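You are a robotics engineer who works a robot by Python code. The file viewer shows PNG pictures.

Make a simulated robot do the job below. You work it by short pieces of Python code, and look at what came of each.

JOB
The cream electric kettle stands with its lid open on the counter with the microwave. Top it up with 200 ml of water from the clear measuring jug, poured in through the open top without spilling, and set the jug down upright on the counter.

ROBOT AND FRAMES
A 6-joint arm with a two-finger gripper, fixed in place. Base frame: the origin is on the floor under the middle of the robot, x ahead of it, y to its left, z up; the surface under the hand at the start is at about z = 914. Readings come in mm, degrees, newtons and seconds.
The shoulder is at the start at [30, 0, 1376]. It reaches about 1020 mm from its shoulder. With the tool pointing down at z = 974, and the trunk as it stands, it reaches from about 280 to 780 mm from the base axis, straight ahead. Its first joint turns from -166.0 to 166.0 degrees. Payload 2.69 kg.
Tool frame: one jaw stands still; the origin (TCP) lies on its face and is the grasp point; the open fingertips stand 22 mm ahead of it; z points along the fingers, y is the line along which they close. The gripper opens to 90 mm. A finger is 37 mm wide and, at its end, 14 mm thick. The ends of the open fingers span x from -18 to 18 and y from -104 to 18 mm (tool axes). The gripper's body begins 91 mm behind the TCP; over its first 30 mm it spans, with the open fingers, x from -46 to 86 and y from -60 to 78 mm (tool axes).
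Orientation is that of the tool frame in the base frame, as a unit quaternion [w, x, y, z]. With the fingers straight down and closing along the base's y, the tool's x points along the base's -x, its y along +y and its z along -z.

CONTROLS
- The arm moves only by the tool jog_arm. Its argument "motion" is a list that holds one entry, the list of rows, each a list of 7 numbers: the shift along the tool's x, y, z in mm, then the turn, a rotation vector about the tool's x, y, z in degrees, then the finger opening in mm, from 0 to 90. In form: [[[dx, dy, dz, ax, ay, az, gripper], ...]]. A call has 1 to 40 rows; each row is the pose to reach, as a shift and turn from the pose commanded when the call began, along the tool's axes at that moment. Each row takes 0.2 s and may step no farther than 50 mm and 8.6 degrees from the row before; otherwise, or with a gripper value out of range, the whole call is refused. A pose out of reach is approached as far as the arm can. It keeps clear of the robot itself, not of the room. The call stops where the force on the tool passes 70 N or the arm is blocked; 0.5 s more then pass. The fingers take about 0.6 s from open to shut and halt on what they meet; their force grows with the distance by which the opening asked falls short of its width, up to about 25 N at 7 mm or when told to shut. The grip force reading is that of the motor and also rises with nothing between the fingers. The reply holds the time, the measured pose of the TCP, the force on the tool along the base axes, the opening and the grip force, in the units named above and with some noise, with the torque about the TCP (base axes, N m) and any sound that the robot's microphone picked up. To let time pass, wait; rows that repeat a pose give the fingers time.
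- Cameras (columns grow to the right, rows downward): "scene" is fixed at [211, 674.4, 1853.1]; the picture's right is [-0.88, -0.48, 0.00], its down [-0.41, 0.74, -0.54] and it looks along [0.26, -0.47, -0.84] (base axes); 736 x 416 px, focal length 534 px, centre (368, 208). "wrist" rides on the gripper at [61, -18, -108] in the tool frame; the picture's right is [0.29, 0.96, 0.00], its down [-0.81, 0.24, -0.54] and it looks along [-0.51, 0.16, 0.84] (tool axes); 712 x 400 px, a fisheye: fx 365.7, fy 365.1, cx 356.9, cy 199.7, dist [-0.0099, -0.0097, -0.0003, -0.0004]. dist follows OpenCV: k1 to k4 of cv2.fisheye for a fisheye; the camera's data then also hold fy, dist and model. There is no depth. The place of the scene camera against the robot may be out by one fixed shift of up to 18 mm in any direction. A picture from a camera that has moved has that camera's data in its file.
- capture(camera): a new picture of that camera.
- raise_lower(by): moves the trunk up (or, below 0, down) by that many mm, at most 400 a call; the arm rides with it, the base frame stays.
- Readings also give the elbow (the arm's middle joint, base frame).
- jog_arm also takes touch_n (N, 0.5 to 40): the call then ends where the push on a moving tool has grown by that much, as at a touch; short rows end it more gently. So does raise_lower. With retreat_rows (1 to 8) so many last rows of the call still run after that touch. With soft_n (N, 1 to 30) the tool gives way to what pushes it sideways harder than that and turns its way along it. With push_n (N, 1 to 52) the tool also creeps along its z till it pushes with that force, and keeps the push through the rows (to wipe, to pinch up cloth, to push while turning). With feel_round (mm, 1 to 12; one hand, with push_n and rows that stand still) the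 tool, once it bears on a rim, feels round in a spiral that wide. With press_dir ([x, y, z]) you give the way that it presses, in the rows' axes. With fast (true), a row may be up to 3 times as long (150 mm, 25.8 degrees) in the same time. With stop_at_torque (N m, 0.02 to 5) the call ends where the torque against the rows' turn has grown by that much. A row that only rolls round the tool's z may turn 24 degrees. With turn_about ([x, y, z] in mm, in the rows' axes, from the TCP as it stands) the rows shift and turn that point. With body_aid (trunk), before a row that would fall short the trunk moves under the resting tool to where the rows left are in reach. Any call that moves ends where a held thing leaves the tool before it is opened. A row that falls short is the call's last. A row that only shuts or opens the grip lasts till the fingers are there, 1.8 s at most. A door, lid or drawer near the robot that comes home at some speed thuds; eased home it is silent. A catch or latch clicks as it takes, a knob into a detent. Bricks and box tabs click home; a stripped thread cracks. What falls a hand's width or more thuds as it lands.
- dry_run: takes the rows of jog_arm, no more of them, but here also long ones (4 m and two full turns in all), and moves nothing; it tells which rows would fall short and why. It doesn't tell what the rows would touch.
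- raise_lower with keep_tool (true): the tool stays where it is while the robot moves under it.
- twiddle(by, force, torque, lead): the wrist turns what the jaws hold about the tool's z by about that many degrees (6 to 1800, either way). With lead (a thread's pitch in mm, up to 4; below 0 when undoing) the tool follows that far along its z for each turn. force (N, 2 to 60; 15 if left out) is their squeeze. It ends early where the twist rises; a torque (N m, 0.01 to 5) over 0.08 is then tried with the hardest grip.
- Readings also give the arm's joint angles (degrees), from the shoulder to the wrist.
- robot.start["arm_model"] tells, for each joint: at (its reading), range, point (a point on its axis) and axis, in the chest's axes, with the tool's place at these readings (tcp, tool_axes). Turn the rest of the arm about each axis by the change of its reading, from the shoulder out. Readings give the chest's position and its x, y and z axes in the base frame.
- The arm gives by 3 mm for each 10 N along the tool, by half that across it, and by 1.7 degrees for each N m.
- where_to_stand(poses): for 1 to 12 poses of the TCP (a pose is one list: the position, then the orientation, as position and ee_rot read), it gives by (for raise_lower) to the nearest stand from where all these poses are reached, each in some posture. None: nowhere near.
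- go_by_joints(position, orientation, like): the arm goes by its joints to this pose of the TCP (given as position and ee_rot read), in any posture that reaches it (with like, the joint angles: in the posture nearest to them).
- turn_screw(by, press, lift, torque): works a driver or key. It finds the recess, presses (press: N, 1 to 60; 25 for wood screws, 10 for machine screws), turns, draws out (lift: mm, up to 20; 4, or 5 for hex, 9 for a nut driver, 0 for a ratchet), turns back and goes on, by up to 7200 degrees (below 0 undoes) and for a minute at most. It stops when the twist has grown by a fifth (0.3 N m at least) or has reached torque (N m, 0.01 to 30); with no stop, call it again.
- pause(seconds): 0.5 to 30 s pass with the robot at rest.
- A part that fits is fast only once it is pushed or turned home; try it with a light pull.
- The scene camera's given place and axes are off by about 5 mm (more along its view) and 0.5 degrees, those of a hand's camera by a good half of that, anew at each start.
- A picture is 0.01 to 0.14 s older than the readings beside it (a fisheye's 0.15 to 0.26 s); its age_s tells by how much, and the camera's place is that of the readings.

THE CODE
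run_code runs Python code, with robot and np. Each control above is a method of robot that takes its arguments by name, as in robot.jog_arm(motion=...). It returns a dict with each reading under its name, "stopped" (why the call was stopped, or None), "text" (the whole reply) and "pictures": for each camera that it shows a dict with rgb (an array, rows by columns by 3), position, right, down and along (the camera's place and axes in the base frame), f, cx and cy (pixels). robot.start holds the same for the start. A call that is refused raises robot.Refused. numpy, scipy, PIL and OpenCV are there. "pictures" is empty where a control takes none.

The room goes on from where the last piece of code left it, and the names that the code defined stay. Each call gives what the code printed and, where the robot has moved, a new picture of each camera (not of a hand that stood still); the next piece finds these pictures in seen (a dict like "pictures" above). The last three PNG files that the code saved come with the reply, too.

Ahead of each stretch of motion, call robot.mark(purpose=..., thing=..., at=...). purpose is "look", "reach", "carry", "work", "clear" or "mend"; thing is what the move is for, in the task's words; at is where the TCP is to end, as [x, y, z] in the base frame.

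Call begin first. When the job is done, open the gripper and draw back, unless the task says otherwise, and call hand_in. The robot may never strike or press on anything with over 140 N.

Request:
begin()

```text
The code runs in /workdir/runs/start0.
time_s: 0.0
position: [224.8, 356.2, 1386.4]
ee_rot: [-0.001, 0.0, 1.0, -0.001]
wrist_force: [0.0, -0.3, 0.0]
wrist_torque: [0.01, -0.01, 0.0]
opening: 90.3
grip_force: 0.1
joint angles: [-61.4, 2.9, 0.0, 117.3, 0.0, 59.8, 61.4]
elbow: [60.8, 52.5, 1780.6]
trunk travel left (down, up): [-445.0, 95.0]
chest position: [1.7, 1.6, 1376.1]
chest axes: [[1.0, 0.0002, -0.0011], [-0.0002, 1.0, -0.0013], [0.0011, 0.0013, 1.0]]
at 0 s; pictures: scene, wrist
```

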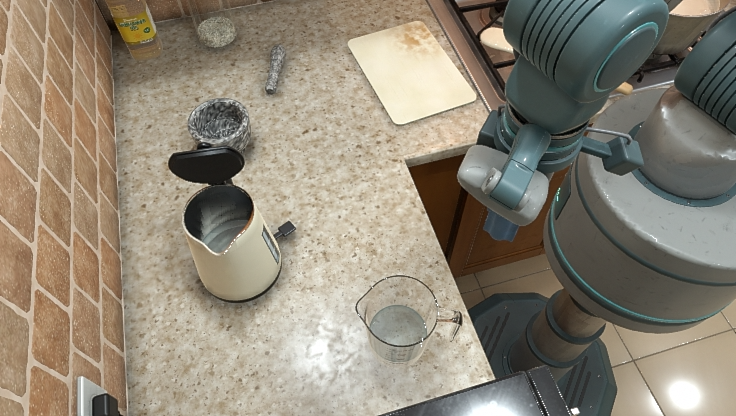

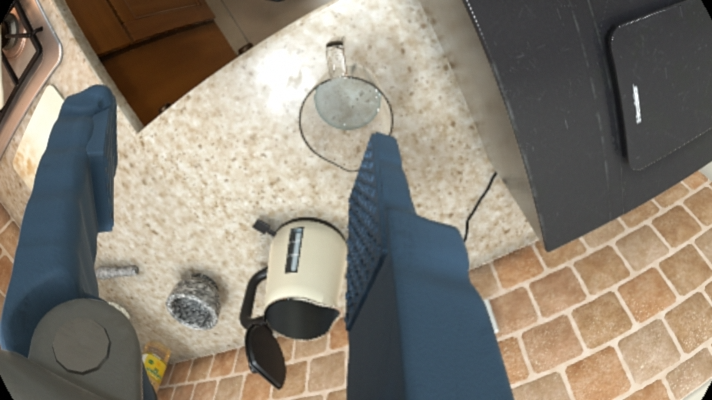

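```python
import cv2, json
from PIL import Image
S=robot.start
print(S.keys())
print(S['arm_model'])
for k,p in S['pictures'].items():
    print(k,{a:b for a,b in p.items() if a!='rgb'})
def crop(p,box,sc,name):
    im=Image.fromarray(p['rgb'] if isinstance(p,dict) else p).crop(box)
    im=im.resize((im.width*sc,im.height*sc),Image.BICUBIC); im.save(name)
crop(S['pictures']['scene'],(340,255,480,385),7,'a.png')
crop(S['pictures']['scene'],(150,130,320,315),5,'b.png')
crop(S['pictures']['wrist'],(280,25,420,185),6,'c.png')
```

```text
dict_keys(['stopped', 'text', 'time_s', 'position', 'ee_rot', 'wrist_force', 'wrist_torque', 'opening', 'grip_force', 'joint angles', 'elbow', 'trunk travel left (down, up)', 'chest position', 'chest axes', 'pictures', 'arm_model'])
{'at': [-61.4, 2.88, 0.0, 117.26, 0.0, 59.83, 61.39], 'range': [[-164.0, 164.0], [-84.0, 118.0], [0.0, 0.0], [2.0, 147.0], [-164.0, 164.0], [-115.0, 115.0], [-172.0, 172.0]], 'point': [[28.6, -1.6, -172.4], [28.4, -1.8, 0.7], [31.2, 3.4, 122.2], [56.6, 50.2, 403.9], [115.8, 158.6, 378.1], [221.3, 352.1, 250.7], [221.4, 352.2, 180.7]], 'axis': [[0.0011, 0.0013, -1.0], [-0.878, 0.4787, -0.0004], [0.0, 0.0, 0.0], [-0.878, 0.4787, -0.0004], [0.4145, 0.7599, -0.5007], [-0.878, 0.4787, -0.0004], [0.0013, 0.0017, -1.0]], 'slides': [False, False, False, False, False, False, False], 'tcp': [221.6, 352.5, 12.7], 'tool_axes': [[-1.0, -0.0001, -0.0013], [-0.0001, 1.0, 0.0017], [0.0013, 0.0017, -1.0]]}
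scene {'position': array([ 211. ,  674.4, 1853.1]), 'right': array([-0.875 , -0.4841,  0.    ]), 'down': array([-0.4088,  0.7389, -0.5357]), 'along': array([ 0.2593, -0.4688, -0.8444]), 'f': 533.9, 'cx': 368.0, 'cy': 208.0, 'age_s': 0.021}
wrist {'position': array([ 162.9,  337.9, 1494.2]), 'right': array([-0.2888,  0.9574, -0.0014]), 'down': array([0.8086, 0.2446, 0.5351]), 'along': array([ 0.5126,  0.1534, -0.8448]), 'f': 365.7, 'cx': 356.9, 'cy': 199.7, 'fy': 365.1, 'dist': array([-0.0099, -0.0097, -0.0003, -0.0004]), 'model': 'fisheye', 'age_s': 0.215}
at 0 s; pictures: a.png, b.png, c.png
```

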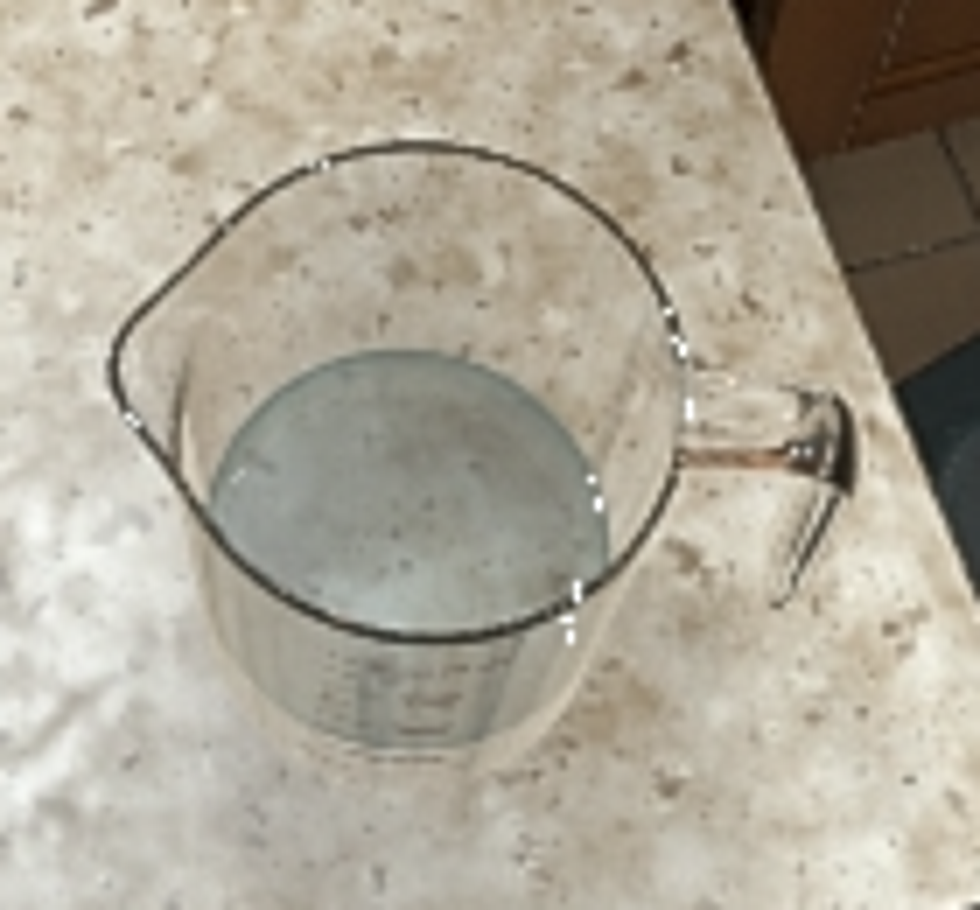

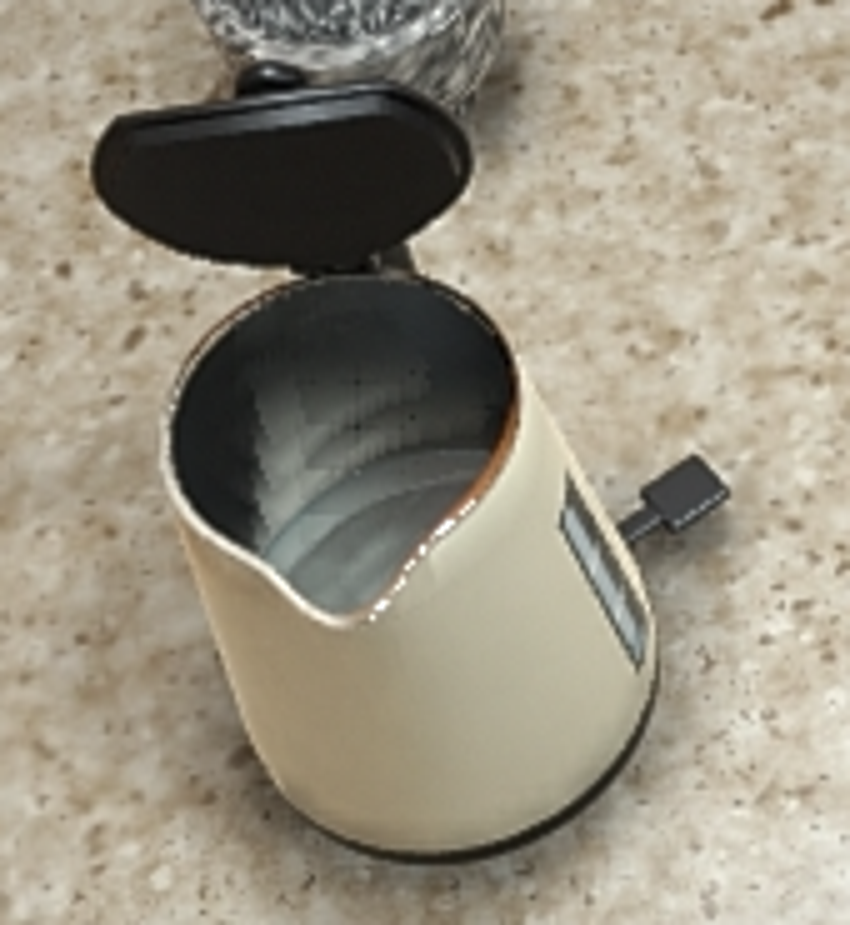

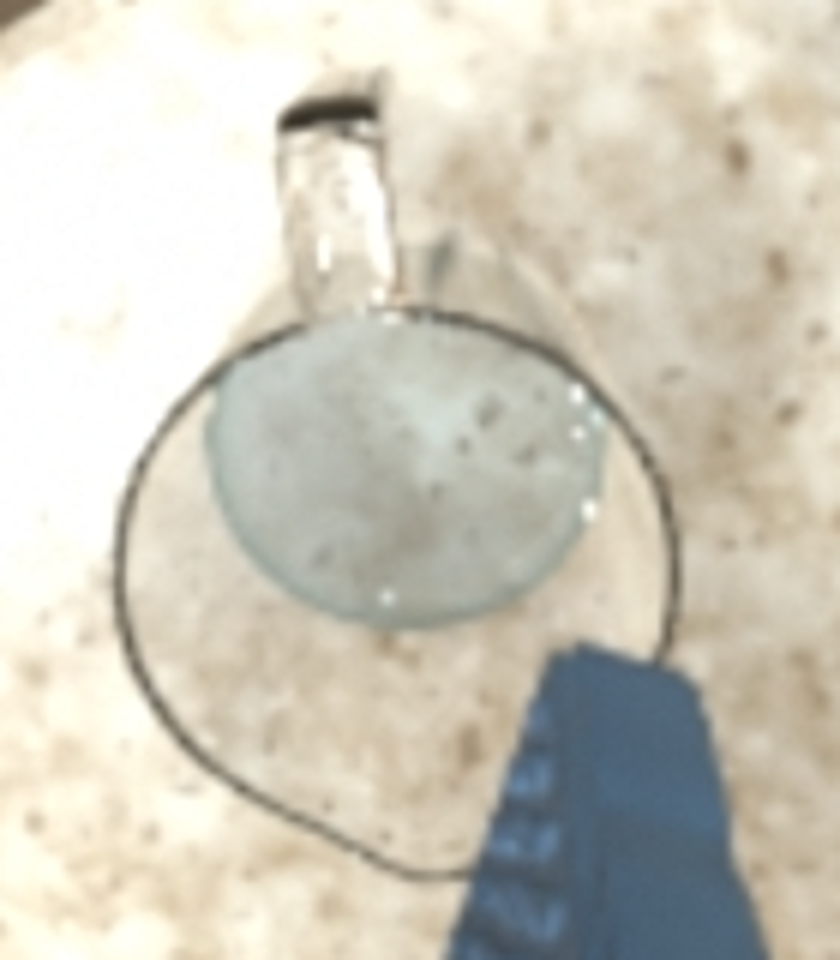

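```python
from scipy.spatial.transform import Rotation as Rot
from scipy.optimize import least_squares
def ray(p,u,v):
    if p.get('model')=='fisheye':
        x=(u-p['cx'])/p['f']; y=(v-p['cy'])/p['fy']; td=np.hypot(x,y); th=td; k=p['dist']
        for _ in range(20):
            th=td/(1+k[0]*th**2+k[1]*th**4+k[2]*th**6+k[3]*th**8)
        s=np.sin(th)/max(td,1e-9)
        d=p['right']*x*s+p['down']*y*s+p['along']*np.cos(th)
    else:
        d=p['right']*(u-p['cx'])/p['f']+p['down']*(v-p['cy'])/p['f']+p['along']
    return d/np.linalg.norm(d)
def proj(p,X):
    X=np.atleast_2d(X)-p['position']
    x=X@p['right'];y=X@p['down'];z=X@p['along']
    if p.get('model')=='fisheye':
        r=np.hypot(x,y); th=np.arctan2(r,z);k=p['dist']
        td=th*(1+k[0]*th**2+k[1]*th**4+k[2]*th**6+k[3]*th**8)
        return np.c_[p['cx']+p['f']*td*x/np.maximum(r,1e-9),p['cy']+p['fy']*td*y/np.maximum(r,1e-9)]
    return np.c_[p['cx']+p['f']*x/z,p['cy']+p['f']*y/z]
def onz(p,u,v,z):
    d=ray(p,u,v); return p['position']+d*(z-p['position'][2])/d[2]
def tri(obs):
    A=np.zeros((3,3));b=np.zeros(3)
    for p,u,v in obs:
        d=ray(p,u,v);M=np.eye(3)-np.outer(d,d);A+=M;b+=M@p['position']
    X=np.linalg.solve(A,b)
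    return X,[np.round(proj(p,X)[0]-[u,v],1) for p,u,v in obs]
def avgcap(cam,n=8):
    ps=[robot.capture(camera=cam)['pictures'][cam] for _ in range(n)]
    p=dict(ps[-1]); p['rgb']=np.mean([q['rgb'].astype(float) for q in ps],0).round().astype(np.uint8)
    for k in ['position','right','down','along']: p[k]=np.mean([q[k] for q in ps],0)
    return p
sc0=avgcap('scene'); wr0=avgcap('wrist')
print(wr0['position'],wr0['along'])
crop(sc0,(0,0,736,416),2,'a.png')
crop(wr0,(0,0,712,400),2,'b.png')
crop(wr0,(225,200,365,400),5,'c.png')
```

```text
[ 162.9  337.9 1494.2] [ 0.5126  0.1534 -0.8448]
at 0 s; pictures: a.png, b.png, c.png
```

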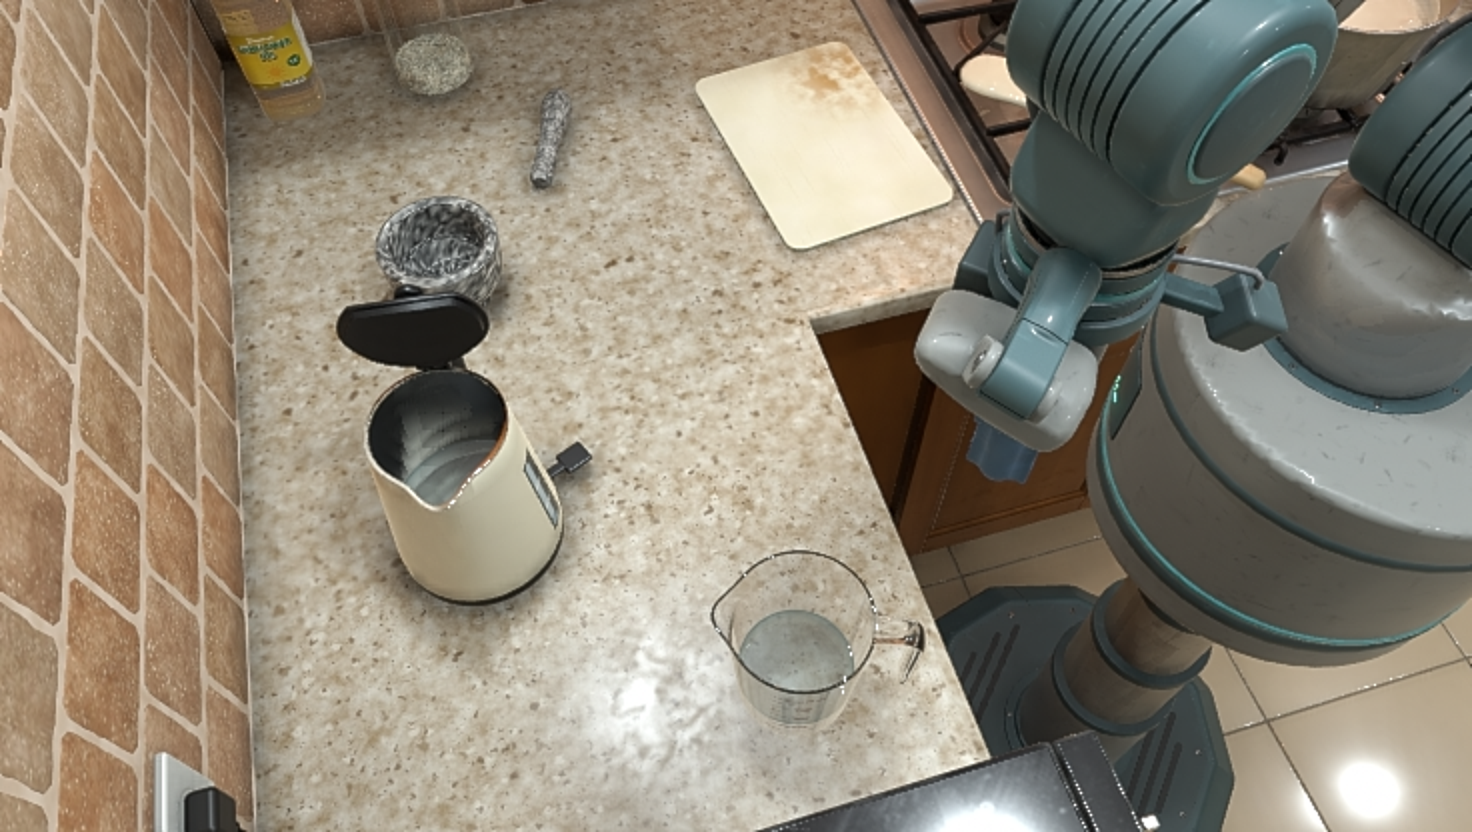

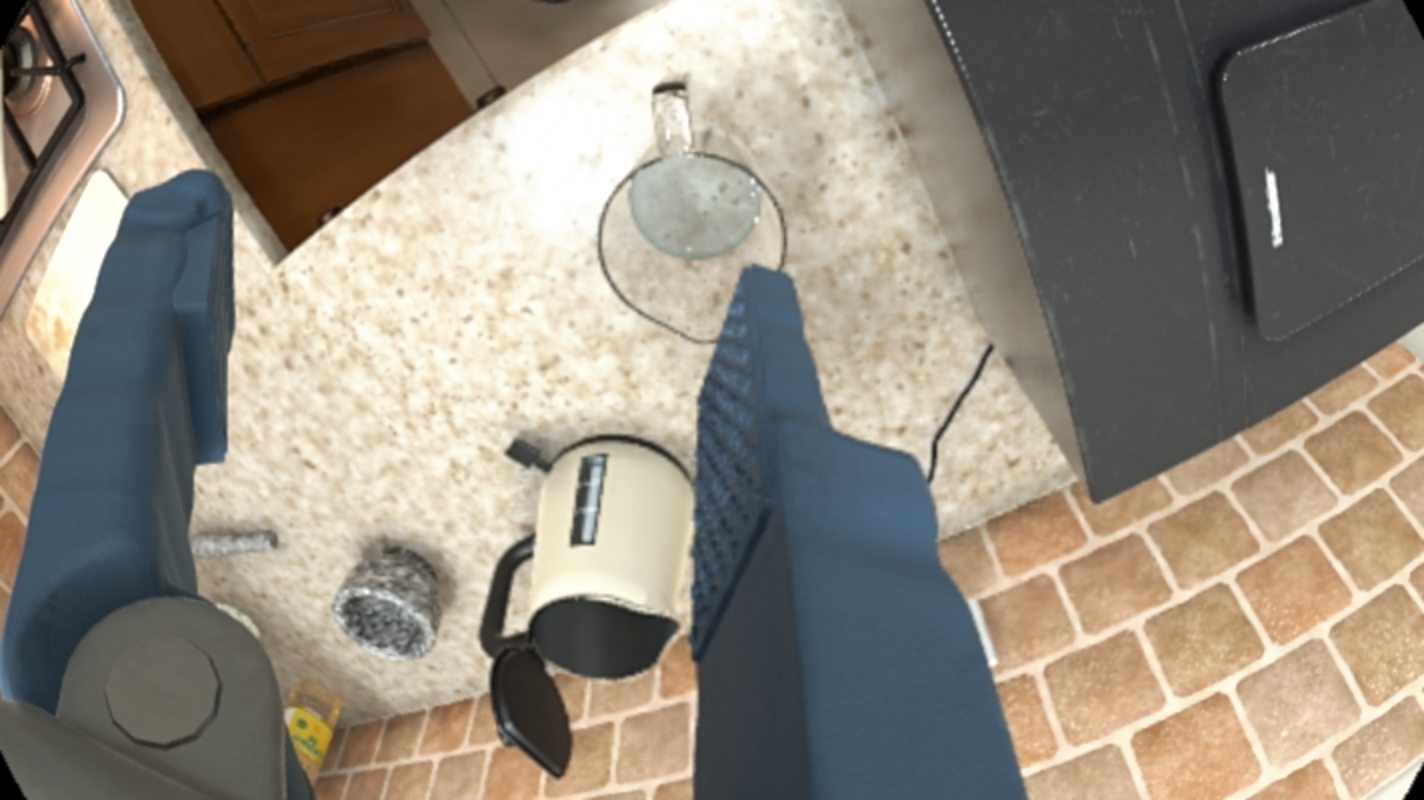

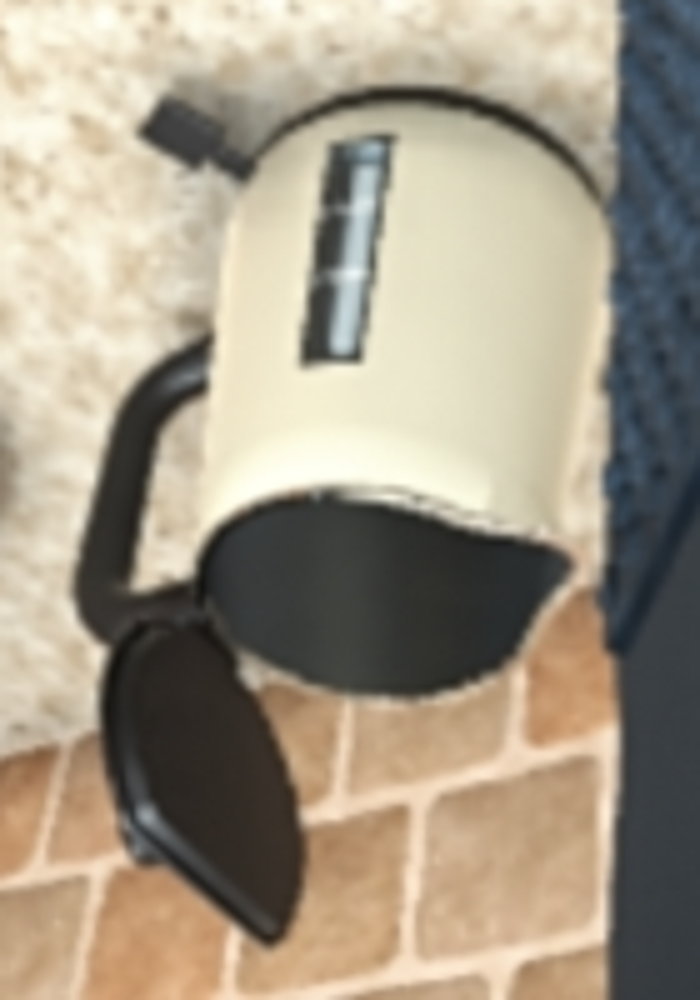

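```python
def ortho(p,z,x0,x1,y0,y1,res=1.0):
    xs=np.arange(x0,x1,res); ys=np.arange(y1,y0,-res)
    X,Y=np.meshgrid(xs,ys)
    uv=proj(p,np.c_[X.ravel(),Y.ravel(),np.full(X.size,z)]).astype(np.float32)
    return cv2.remap(p['rgb'],uv[:,0].reshape(X.shape),uv[:,1].reshape(X.shape),cv2.INTER_CUBIC)
def grid(im,x0,x1,y0,y1,res=1.0,step=100):
    im=im.copy()
    for x in range(int(np.ceil(x0/step)*step),x1,step):
        c=int((x-x0)/res); cv2.line(im,(c,0),(c,im.shape[0]),(255,0,0),1); cv2.putText(im,str(x),(c+2,14),0,0.45,(0,0,255),1)
    for y in range(int(np.ceil(y0/step)*step),y1,step):
        r=int((y1-y)/res); cv2.line(im,(0,r),(im.shape[1],r),(255,0,0),1); cv2.putText(im,str(y),(2,r-2),0,0.45,(0,0,255),1)
    return im
B=(-100,900,-300,800)
o1=ortho(sc0,914,*B);o2=ortho(wr0,914,*B)
Image.fromarray(grid(o1,*B)).save('a.png');Image.fromarray(grid(o2,*B)).save('b.png')
print('corner',tri([(sc0,405,159.5),(wr0,137.5,133)]))
print('kettle spout',tri([(sc0,150+340/5-.5,130+625/5-.5),(wr0,225+577/5-.5,200+565/5-.5)]))
print('jug spout',tri([(sc0,340+113/7-.5,255+365/7-.5),(wr0,280+440/6-.5,25+878/6-.5)]))
print('switch',tri([(sc0,150+686/5-.5,130+488/5-.5),(wr0,225+182/5-.5,200+135/5-.5)]))
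print('handle',tri([(sc0,340+845/7-.5,255+440/7-.5),(wr0,280+330/6-.5,25+108/6-.5)]))
```

```text
corner (array([492.79938844,  -5.92818622, 907.76886996]), [array([ 0.1, -1.5]), array([ 1.5, -0.7])])
kettle spout (array([ 608.29182155,  446.64939446, 1107.58431238]), [array([-0.5, -2.8]), array([ 2.2, -1.7])])
jug spout (array([ 386.16925067,  400.35919176, 1051.68023872]), [array([-0.6, -1.2]), array([ 1.1, -1.1])])
switch (array([615.74175808, 279.34100243, 932.36264047]), [array([-0.2, -1.2]), array([ 0.9, -0.7])])
handle (array([ 231.34229642,  328.20726223, 1028.85478319]), [array([0.4, 0.3]), array([-0.3,  0.5])])
at 0 s; pictures: a.png, b.png
```

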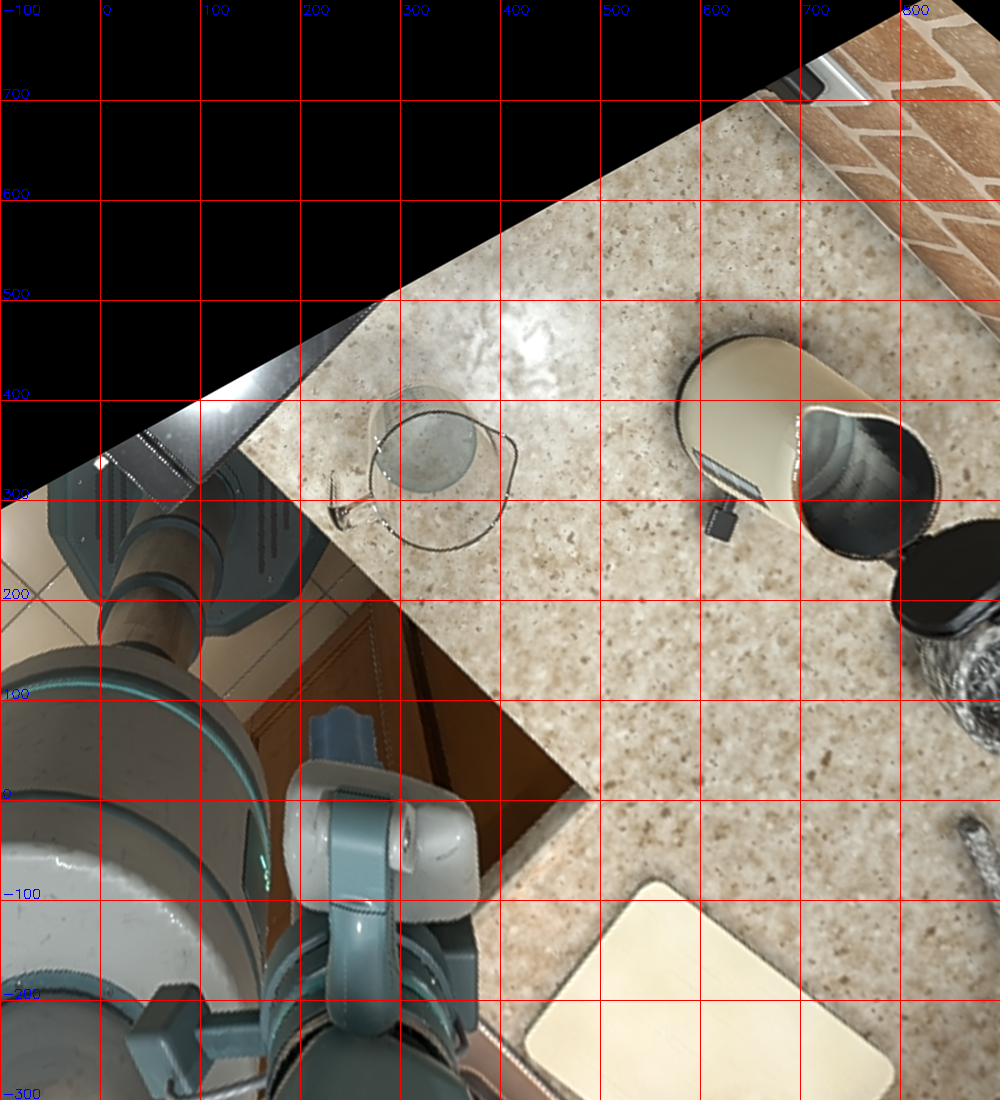

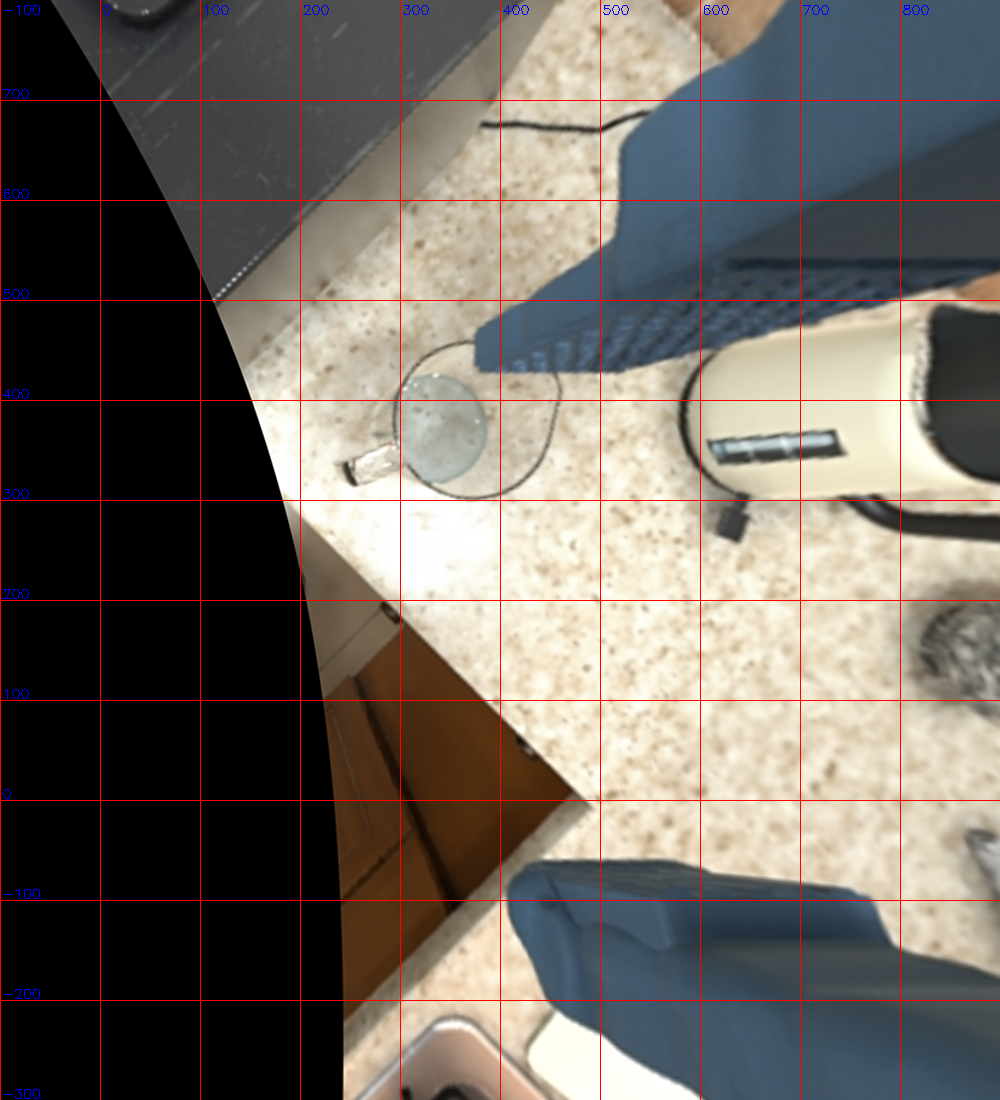

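```python
def hp(im):
    g=cv2.cvtColor(im,cv2.COLOR_RGB2GRAY).astype(np.float32)
    g=im[...,2].astype(np.float32)
    return cv2.GaussianBlur(g,(0,0),1.8)-cv2.GaussianBlur(g,(0,0),8)
def matches(pa,pb,pts,z=914,w=35,s=25,thr=0.55):
    out=[]
    for x,y in pts:
        A=hp(ortho(pa,z,x-w-s,x+w+s,y-w-s,y+w+s)); Bb=hp(ortho(pb,z,x-w-s,x+w+s,y-w-s,y+w+s))[s:-s,s:-s]
        r=cv2.matchTemplate(A,Bb,cv2.TM_CCOEFF_NORMED); _,m,_,l=cv2.minMaxLoc(r)
        if m>thr and 0<l[0]<2*s and 0<l[1]<2*s:
            i,j=l[1],l[0]
            dx=j-s+0.5*(r[i,j-1]-r[i,j+1])/(r[i,j-1]-2*r[i,j]+r[i,j+1]); dy=i-s+0.5*(r[i-1,j]-r[i+1,j])/(r[i-1,j]-2*r[i,j]+r[i+1,j])
            out.append((x,y,dx,-dy,m))
    return np.array(out)
pts=[(x,y) for x in range(200,900,50) for y in range(-100,650,50)]
M=matches(sc0,wr0,pts)
np.set_printoptions(suppress=True,precision=2,linewidth=160)
print(M)
```

```text
[[ 250.    200.     -0.78    7.22    0.86]
 [ 250.    250.     19.77  -14.23    0.79]
 [ 250.    400.     -0.59    3.81    0.58]
 [ 300.    150.      0.11    7.11    0.89]
 [ 300.    200.     -0.58    7.31    0.85]
 [ 350.     50.     11.01   10.03    0.79]
 [ 350.    100.     -0.12    7.89    0.98]
 [ 350.    150.     -0.65    8.27    0.98]
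 [ 350.    200.     -1.2     6.78    0.82]
 [ 400.      0.      7.69   14.35    0.57]
 [ 400.     50.     -1.36    9.59    0.97]
 [ 400.    100.     -0.89    9.02    0.98]
 [ 400.    150.     -1.14    7.86    0.97]
 [ 400.    200.     -1.62    6.93    0.92]
 [ 400.    250.     -1.4     6.79    0.55]
 [ 450.      0.      0.31    9.05    0.97]
 [ 450.     50.     -1.23    9.65    0.97]
 [ 450.    100.     -1.52    8.95    0.97]
 [ 450.    150.     -1.79    7.66    0.98]
 [ 450.    200.     -1.95    7.23    0.97]
 [ 450.    250.     -1.96    6.86    0.97]
 [ 500.      0.     -1.29    9.94    0.97]
 [ 500.     50.     -1.74    9.7     0.96]
 [ 500.    100.     -2.15    8.53    0.98]
 [ 500.    150.     -2.17    8.08    0.98]
 [ 500.    200.     -2.24    7.54    0.97]
 [ 500.    250.     -2.14    7.12    0.97]
 [ 500.    300.     -2.24    6.83    0.97]
 [ 500.    350.     -2.41    6.56    0.94]
 [ 550.      0.     -2.6    10.01    0.95]
 [ 550.     50.     -2.52    9.45    0.96]
 [ 550.    100.     -2.59    8.97    0.97]
 [ 550.    150.     -2.65    8.35    0.97]
 [ 550.    200.     -2.59    8.09    0.97]
 [ 550.    250.     -2.59    7.52    0.95]
 [ 550.    300.     -2.53    7.21    0.96]
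 [ 550.    350.     -4.79    6.55    0.82]
 [ 550.    400.     -4.62    5.5     0.75]
 [ 600.      0.     -3.02   10.32    0.95]
 [ 600.     50.     -2.9     9.83    0.95]
 [ 600.    100.     -3.04    9.25    0.97]
 [ 600.    150.     -2.97    8.69    0.97]
 [ 600.    200.     -2.98    8.46    0.97]
 [ 600.    400.     -5.98    4.23    0.87]
 [ 600.    450.     -4.82    3.92    0.58]
 [ 650.      0.     -3.45   10.86    0.93]
 [ 650.     50.     -3.36   10.33    0.95]
 [ 650.    100.     -3.38    9.72    0.94]
 [ 650.    150.     -3.37    9.13    0.96]
 [ 650.    200.     -3.27    8.67    0.97]
 [ 650.    250.    -10.38    1.55    0.69]
 [ 650.    450.    -16.92   -7.16    0.56]
 [ 700.      0.     -3.98   11.22    0.95]
 [ 700.     50.     -3.86   10.74    0.95]
 [ 700.    100.     -3.98   10.03    0.93]
 [ 700.    150.     -3.87    9.6     0.93]
 [ 700.    200.     -3.72    8.78    0.93]
 [ 750.    -50.     -4.55   11.32    0.64]
 [ 750.      0.     -4.37   11.55    0.93]
 [ 750.     50.     -4.24   10.99    0.94]
 [ 750.    100.     -4.25   10.34    0.92]
 [ 750.    150.     -4.24    9.89    0.94]
 [ 750.    200.     -4.06    9.25    0.62]
 [ 800.    -50.     -5.05   12.66    0.93]
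 [ 800.      0.     -4.93   12.      0.93]
 [ 800.     50.     -4.89   11.28    0.92]
 [ 800.    100.     -5.59   10.53    0.79]
 [ 850.   -100.     -6.62   13.79    0.76]
 [ 850.    -50.     -7.86   12.77    0.71]
 [ 850.      0.     -5.91   12.55    0.86]]
at 0 s; pictures: none, as the robot has not moved
```

```python
G=M[M[:,4]>0.92]; G=G[~((G[:,0]+G[:,1])<=500)]
uw=proj(wr0,np.c_[G[:,0],G[:,1],np.full(len(G),914)]); us=proj(sc0,np.c_[G[:,0]+G[:,2],G[:,1]+G[:,3],np.full(len(G),914)])
def adj(p,c):
    # c: shift (cam axes) mm, rot (cam axes) deg
    q=dict(p); A=np.c_[p['right'],p['down'],p['along']]
    q['position']=p['position']+A@c[:3]; A2=A@Rot.from_rotvec(np.radians(c[3:6])).as_matrix()
    q['right'],q['down'],q['along']=A2.T
    return q
def res(c):
    a=adj(sc0,c[:6]);b=adj(wr0,c[6:12]);z=914+c[12]
    X=np.array([onz(b,u,v,z) for u,v in uw])
    return np.r_[(proj(a,X)-us).ravel()/0.2,c[:3]/10,c[3:6]/0.4,c[6:9]/2.5,c[9:12]/0.25,c[12]/1]
r=least_squares(res,np.zeros(13),loss='soft_l1'); CC=r.x; print(CC,np.std(r.fun[:-13])*0.2)
sc=adj(sc0,CC[:6]);wr=adj(wr0,CC[6:12])
print('kettle spout',tri([(sc,150+340/5-.5,130+625/5-.5),(wr,225+577/5-.5,200+565/5-.5)]))
print('jug spout',tri([(sc,340+113/7-.5,255+365/7-.5),(wr,280+440/6-.5,25+878/6-.5)]))
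print('handle',tri([(sc,340+845/7-.5,255+440/7-.5),(wr,280+330/6-.5,25+108/6-.5)]))
def cp(pts,x0,y0,s): return np.array(pts)/s+[x0-.5,y0-.5]
def fitcirc(obs,z0,fix=None):
    def f(q):
        return np.concatenate([[np.hypot(*(onz(p,u,v,q[2])[:2]-q[:2]))-q[3] for u,v in pts] for p,pts in obs])
    c=np.mean([onz(obs[0][0],u,v,z0) for u,v in obs[0][1]],0)
    r=least_squares(f,[c[0],c[1],z0,55]); return r.x,np.std(r.fun)
rim_s=cp([(420,146),(350,155),(500,159),(580,197),(640,260),(675,330),(680,460),(645,535),(590,590),(520,625),(430,640),(350,627),(290,598)],340,255,7)
rim_w=cp([(420,313),(500,333),(560,365),(630,435),(668,505),(677,570),(670,640),(300,328),(230,365),(170,420),(130,495),(119,570),(130,650)],280,25,6)
print('rim',fitcirc([(sc,rim_s),(wr,rim_w)],1050))
wat_s=cp([(400,348),(330,361),(270,398),(225,455),(210,500),(470,358),(540,397),(585,455),(608,530)],340,255,7)
wat_w=cp([(205,430),(218,510),(265,578),(330,617),(410,631),(490,612),(555,567),(595,495),(605,440)],280,25,6)
print('water',fitcirc([(sc,wat_s),(wr,wat_w)],960))
k_s=cp([(165,440),(180,375),(225,318),(290,280),(420,280),(480,312),(515,365),(520,420),(500,475),(175,495)],150,130,5)
k_w=cp([(197,570),(220,528),(270,497),(330,488),(400,495),(260,670),(330,695),(400,702),(460,690),(510,660)],225,200,5)
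print('kettle rim',fitcirc([(sc,k_s),(wr,k_w)],1105))
B=(200,420,280,460)
Image.fromarray(np.hstack([grid(ortho(p,1050,*B,res=0.3),*B,res=0.3,step=50) for p in (sc,wr)])).save('a.png')
B=(560,780,280,480)
Image.fromarray(np.hstack([grid(ortho(p,1107,*B,res=0.3),*B,res=0.3,step=50) for p in (sc,wr)])).save('b.png')
crop(sc0,(360,295,470,375),11,'c.png')
```

```text
[ 0.47  1.43 -2.86  0.36  0.01  0.2  -0.16 -0.07  0.23 -0.09  0.16  0.02  0.02] 0.06128282465777063
kettle spout (array([ 607.51,  445.94, 1111.32]), [array([-0.2, -1.2]), array([ 0.9, -0.8])])
jug spout (array([ 385.15,  400.15, 1057.74]), [array([-0.1, -0.2]), array([ 0.2, -0.2])])
handle (array([ 231.21,  329.44, 1038.47]), [array([0.8, 0.7]), array([-0.7,  1.1])])
rim (array([ 320.31,  371.04, 1059.6 ,   58.88]), np.float64(0.24465606979684856))
water (array([320.23, 370.24, 958.45,  50.19]), np.float64(0.27447444342667704))
kettle rim (array([ 655.16,  382.86, 1108.97,   58.19]), np.float64(1.057756195779389))
at 0 s; pictures: a.png, b.png, c.png
```

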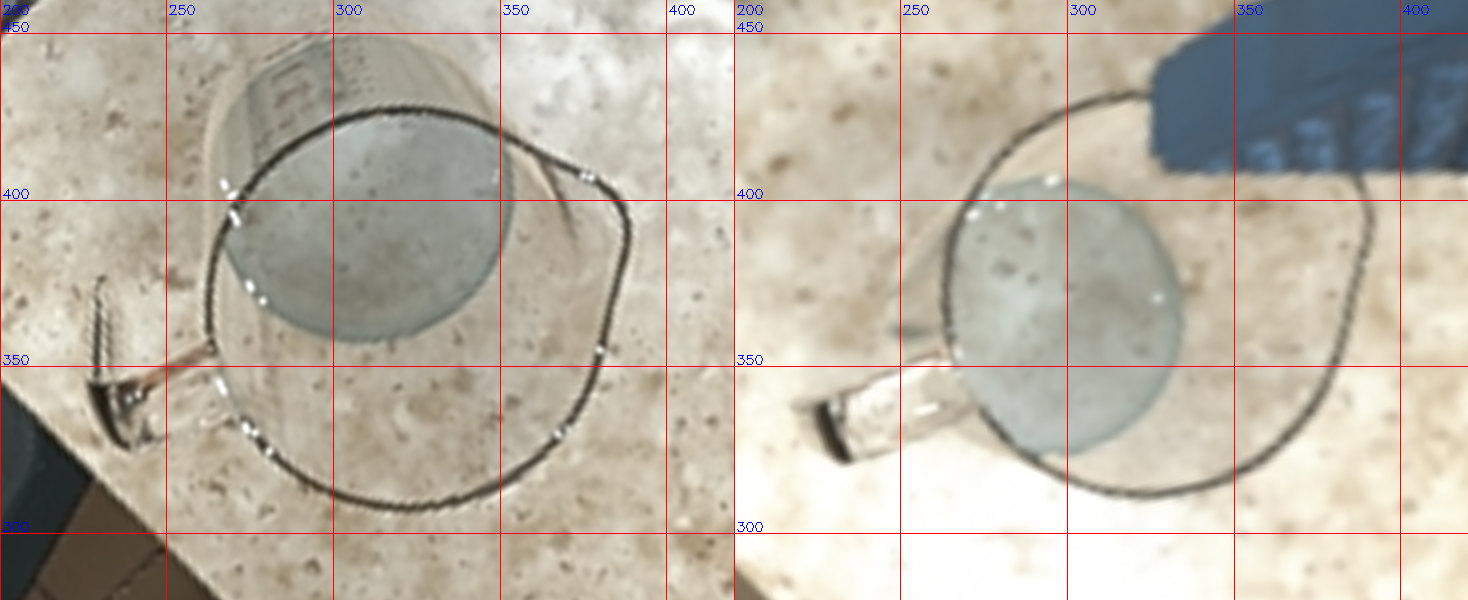

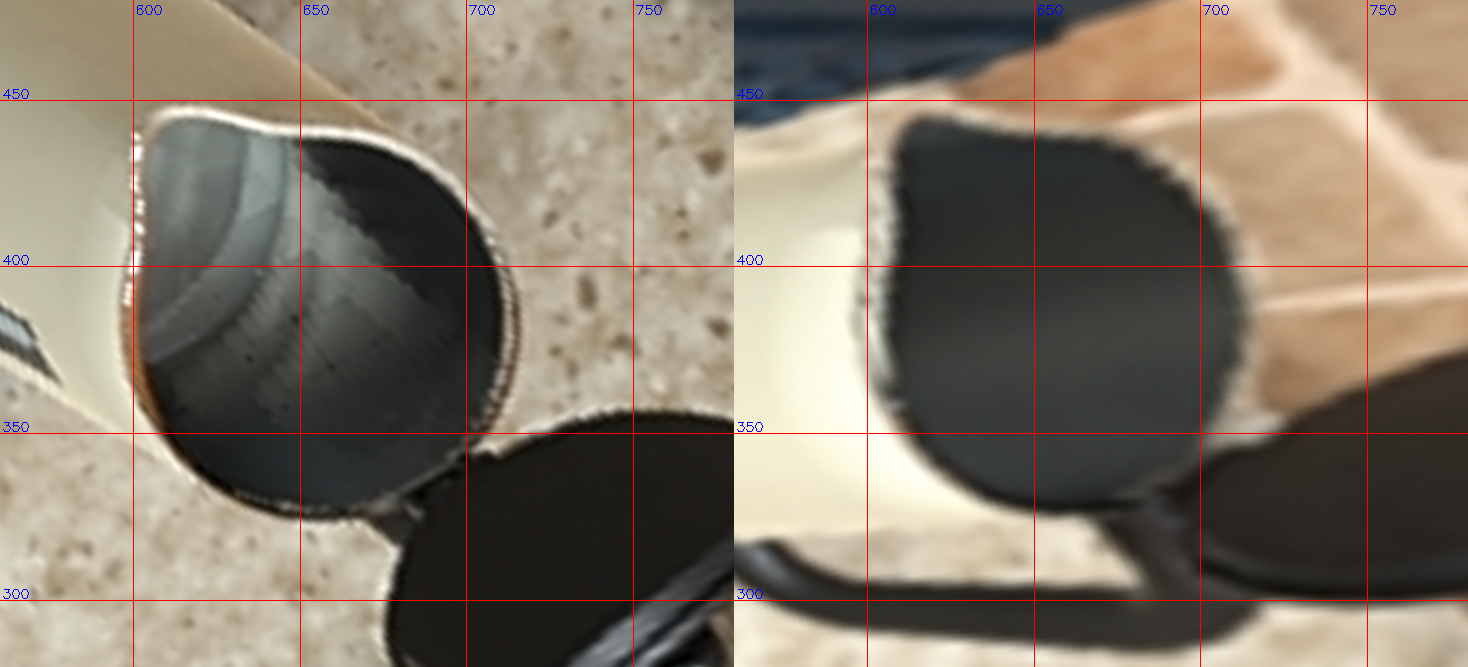

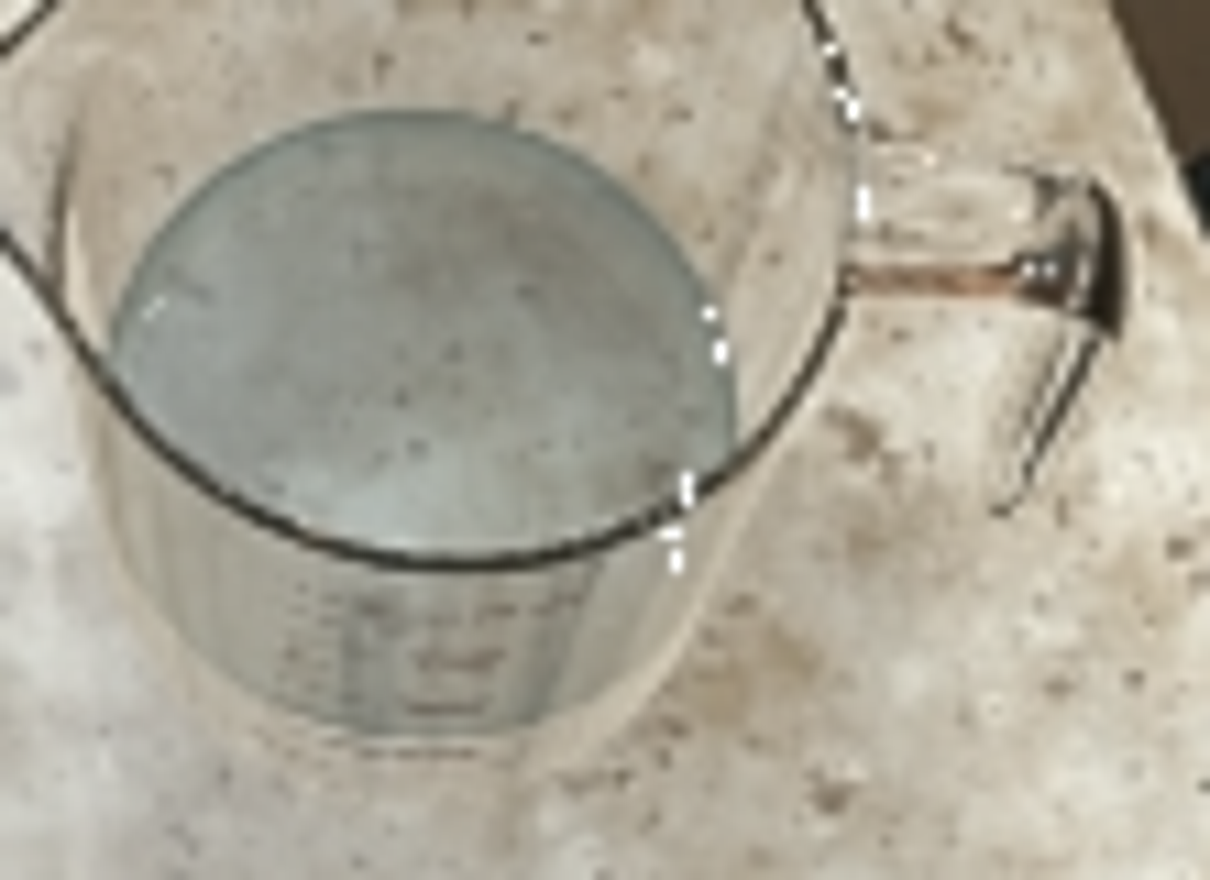

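```python
for z in (1150,1200,1230,1260,1290):
    print(z,[ (lambda X:(round(X[0]),round(X[1]),round(X[0]-X[1])))(onz(p,u/2,v/2,z)) for p,u,v in [(sc,760,830),(sc,1050,742),(sc,1092,731),(sc,1140,825),(wr,928,0),(wr,1020,230),(wr,1094,502)]])
print('base of microwave',[onz(wr,u/2,v/2,914) for u,v in [(835,0),(900,140),(990,340),(1075,470)]])
print('lid corners',tri([(sc,150+115/5-.5,130+118/5-.5),(wr,225+272/5-.5,200+945/5-.5)]),tri([(sc,150+400/5-.5,130+85/5-.5),(wr,225+135/5-.5,200+820/5-.5)]))
print('hinge',tri([(sc,150+335/5-.5,130+270/5-.5),(wr,225+205/5-.5,200+620/5-.5)]))
JC=np.array([320.3,370.7,914.]); 
def planeview(p,O,a,b,ar,br,res=0.25,step=20):
    A,Bv=np.meshgrid(np.arange(ar[0],ar[1],res),np.arange(br[1],br[0],-res))
    uv=proj(p,O+A.reshape(-1,1)*a+Bv.reshape(-1,1)*b).astype(np.float32)
    im=cv2.remap(p['rgb'],uv[:,0].reshape(A.shape),uv[:,1].reshape(A.shape),cv2.INTER_CUBIC)
    return grid(im,ar[0],ar[1],br[0],br[1],res,step)
yaw=np.radians(23.5); e1=np.array([np.cos(yaw),np.sin(yaw),0]); e2=np.array([-e1[1],e1[0],0]); ez=np.array([0,0,1.])
Image.fromarray(planeview(sc,JC+e2*9,e1,ez,(-130,-20),(0,170),0.2)).save('a.png')
Image.fromarray(np.vstack([planeview(p,JC+ez*128,e1,e2,(-130,90),(-50,50),0.2) for p in (sc,wr)])).save('b.png')
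crop(sc0,(440,0,736,416),3,'c.png')
```

```text
1150 [(266, 544, -277), (126, 404, -278), (104, 383, -280), (58, 426, -368), (135, 433, -298), (225, 524, -299), (377, 677, -300)]
1200 [(262, 553, -291), (132, 423, -291), (111, 404, -293), (69, 444, -375), (139, 419, -280), (216, 497, -281), (346, 628, -282)]
1230 [(260, 559, -299), (135, 435, -299), (116, 417, -301), (75, 454, -379), (141, 411, -269), (211, 481, -270), (327, 598, -271)]
1260 [(258, 564, -307), (139, 446, -308), (120, 429, -309), (82, 465, -383), (144, 402, -259), (205, 465, -259), (308, 569, -260)]
1290 [(255, 570, -315), (142, 458, -316), (125, 442, -317), (88, 476, -387), (146, 394, -248), (200, 448, -248), (290, 539, -249)]
base of microwave [array([142.6 , 428.97, 914.  ]), array([232.91, 517.47, 914.  ]), array([376.96, 674.69, 914.  ]), array([488.64, 855.01, 914.  ])]
lid corners (array([ 717.65,  373.22, 1214.36]), [array([0. , 0.7]), array([-0.5,  0.3])]) (array([ 646.15,  323.35, 1218.64]), [array([0. , 0.7]), array([-0.6,  0.4])])
hinge (array([ 700.91,  331.77, 1097.04]), [array([ 0. , -0.3]), array([ 0.2, -0.1])])
at 0 s; pictures: a.png, b.png, c.png
```

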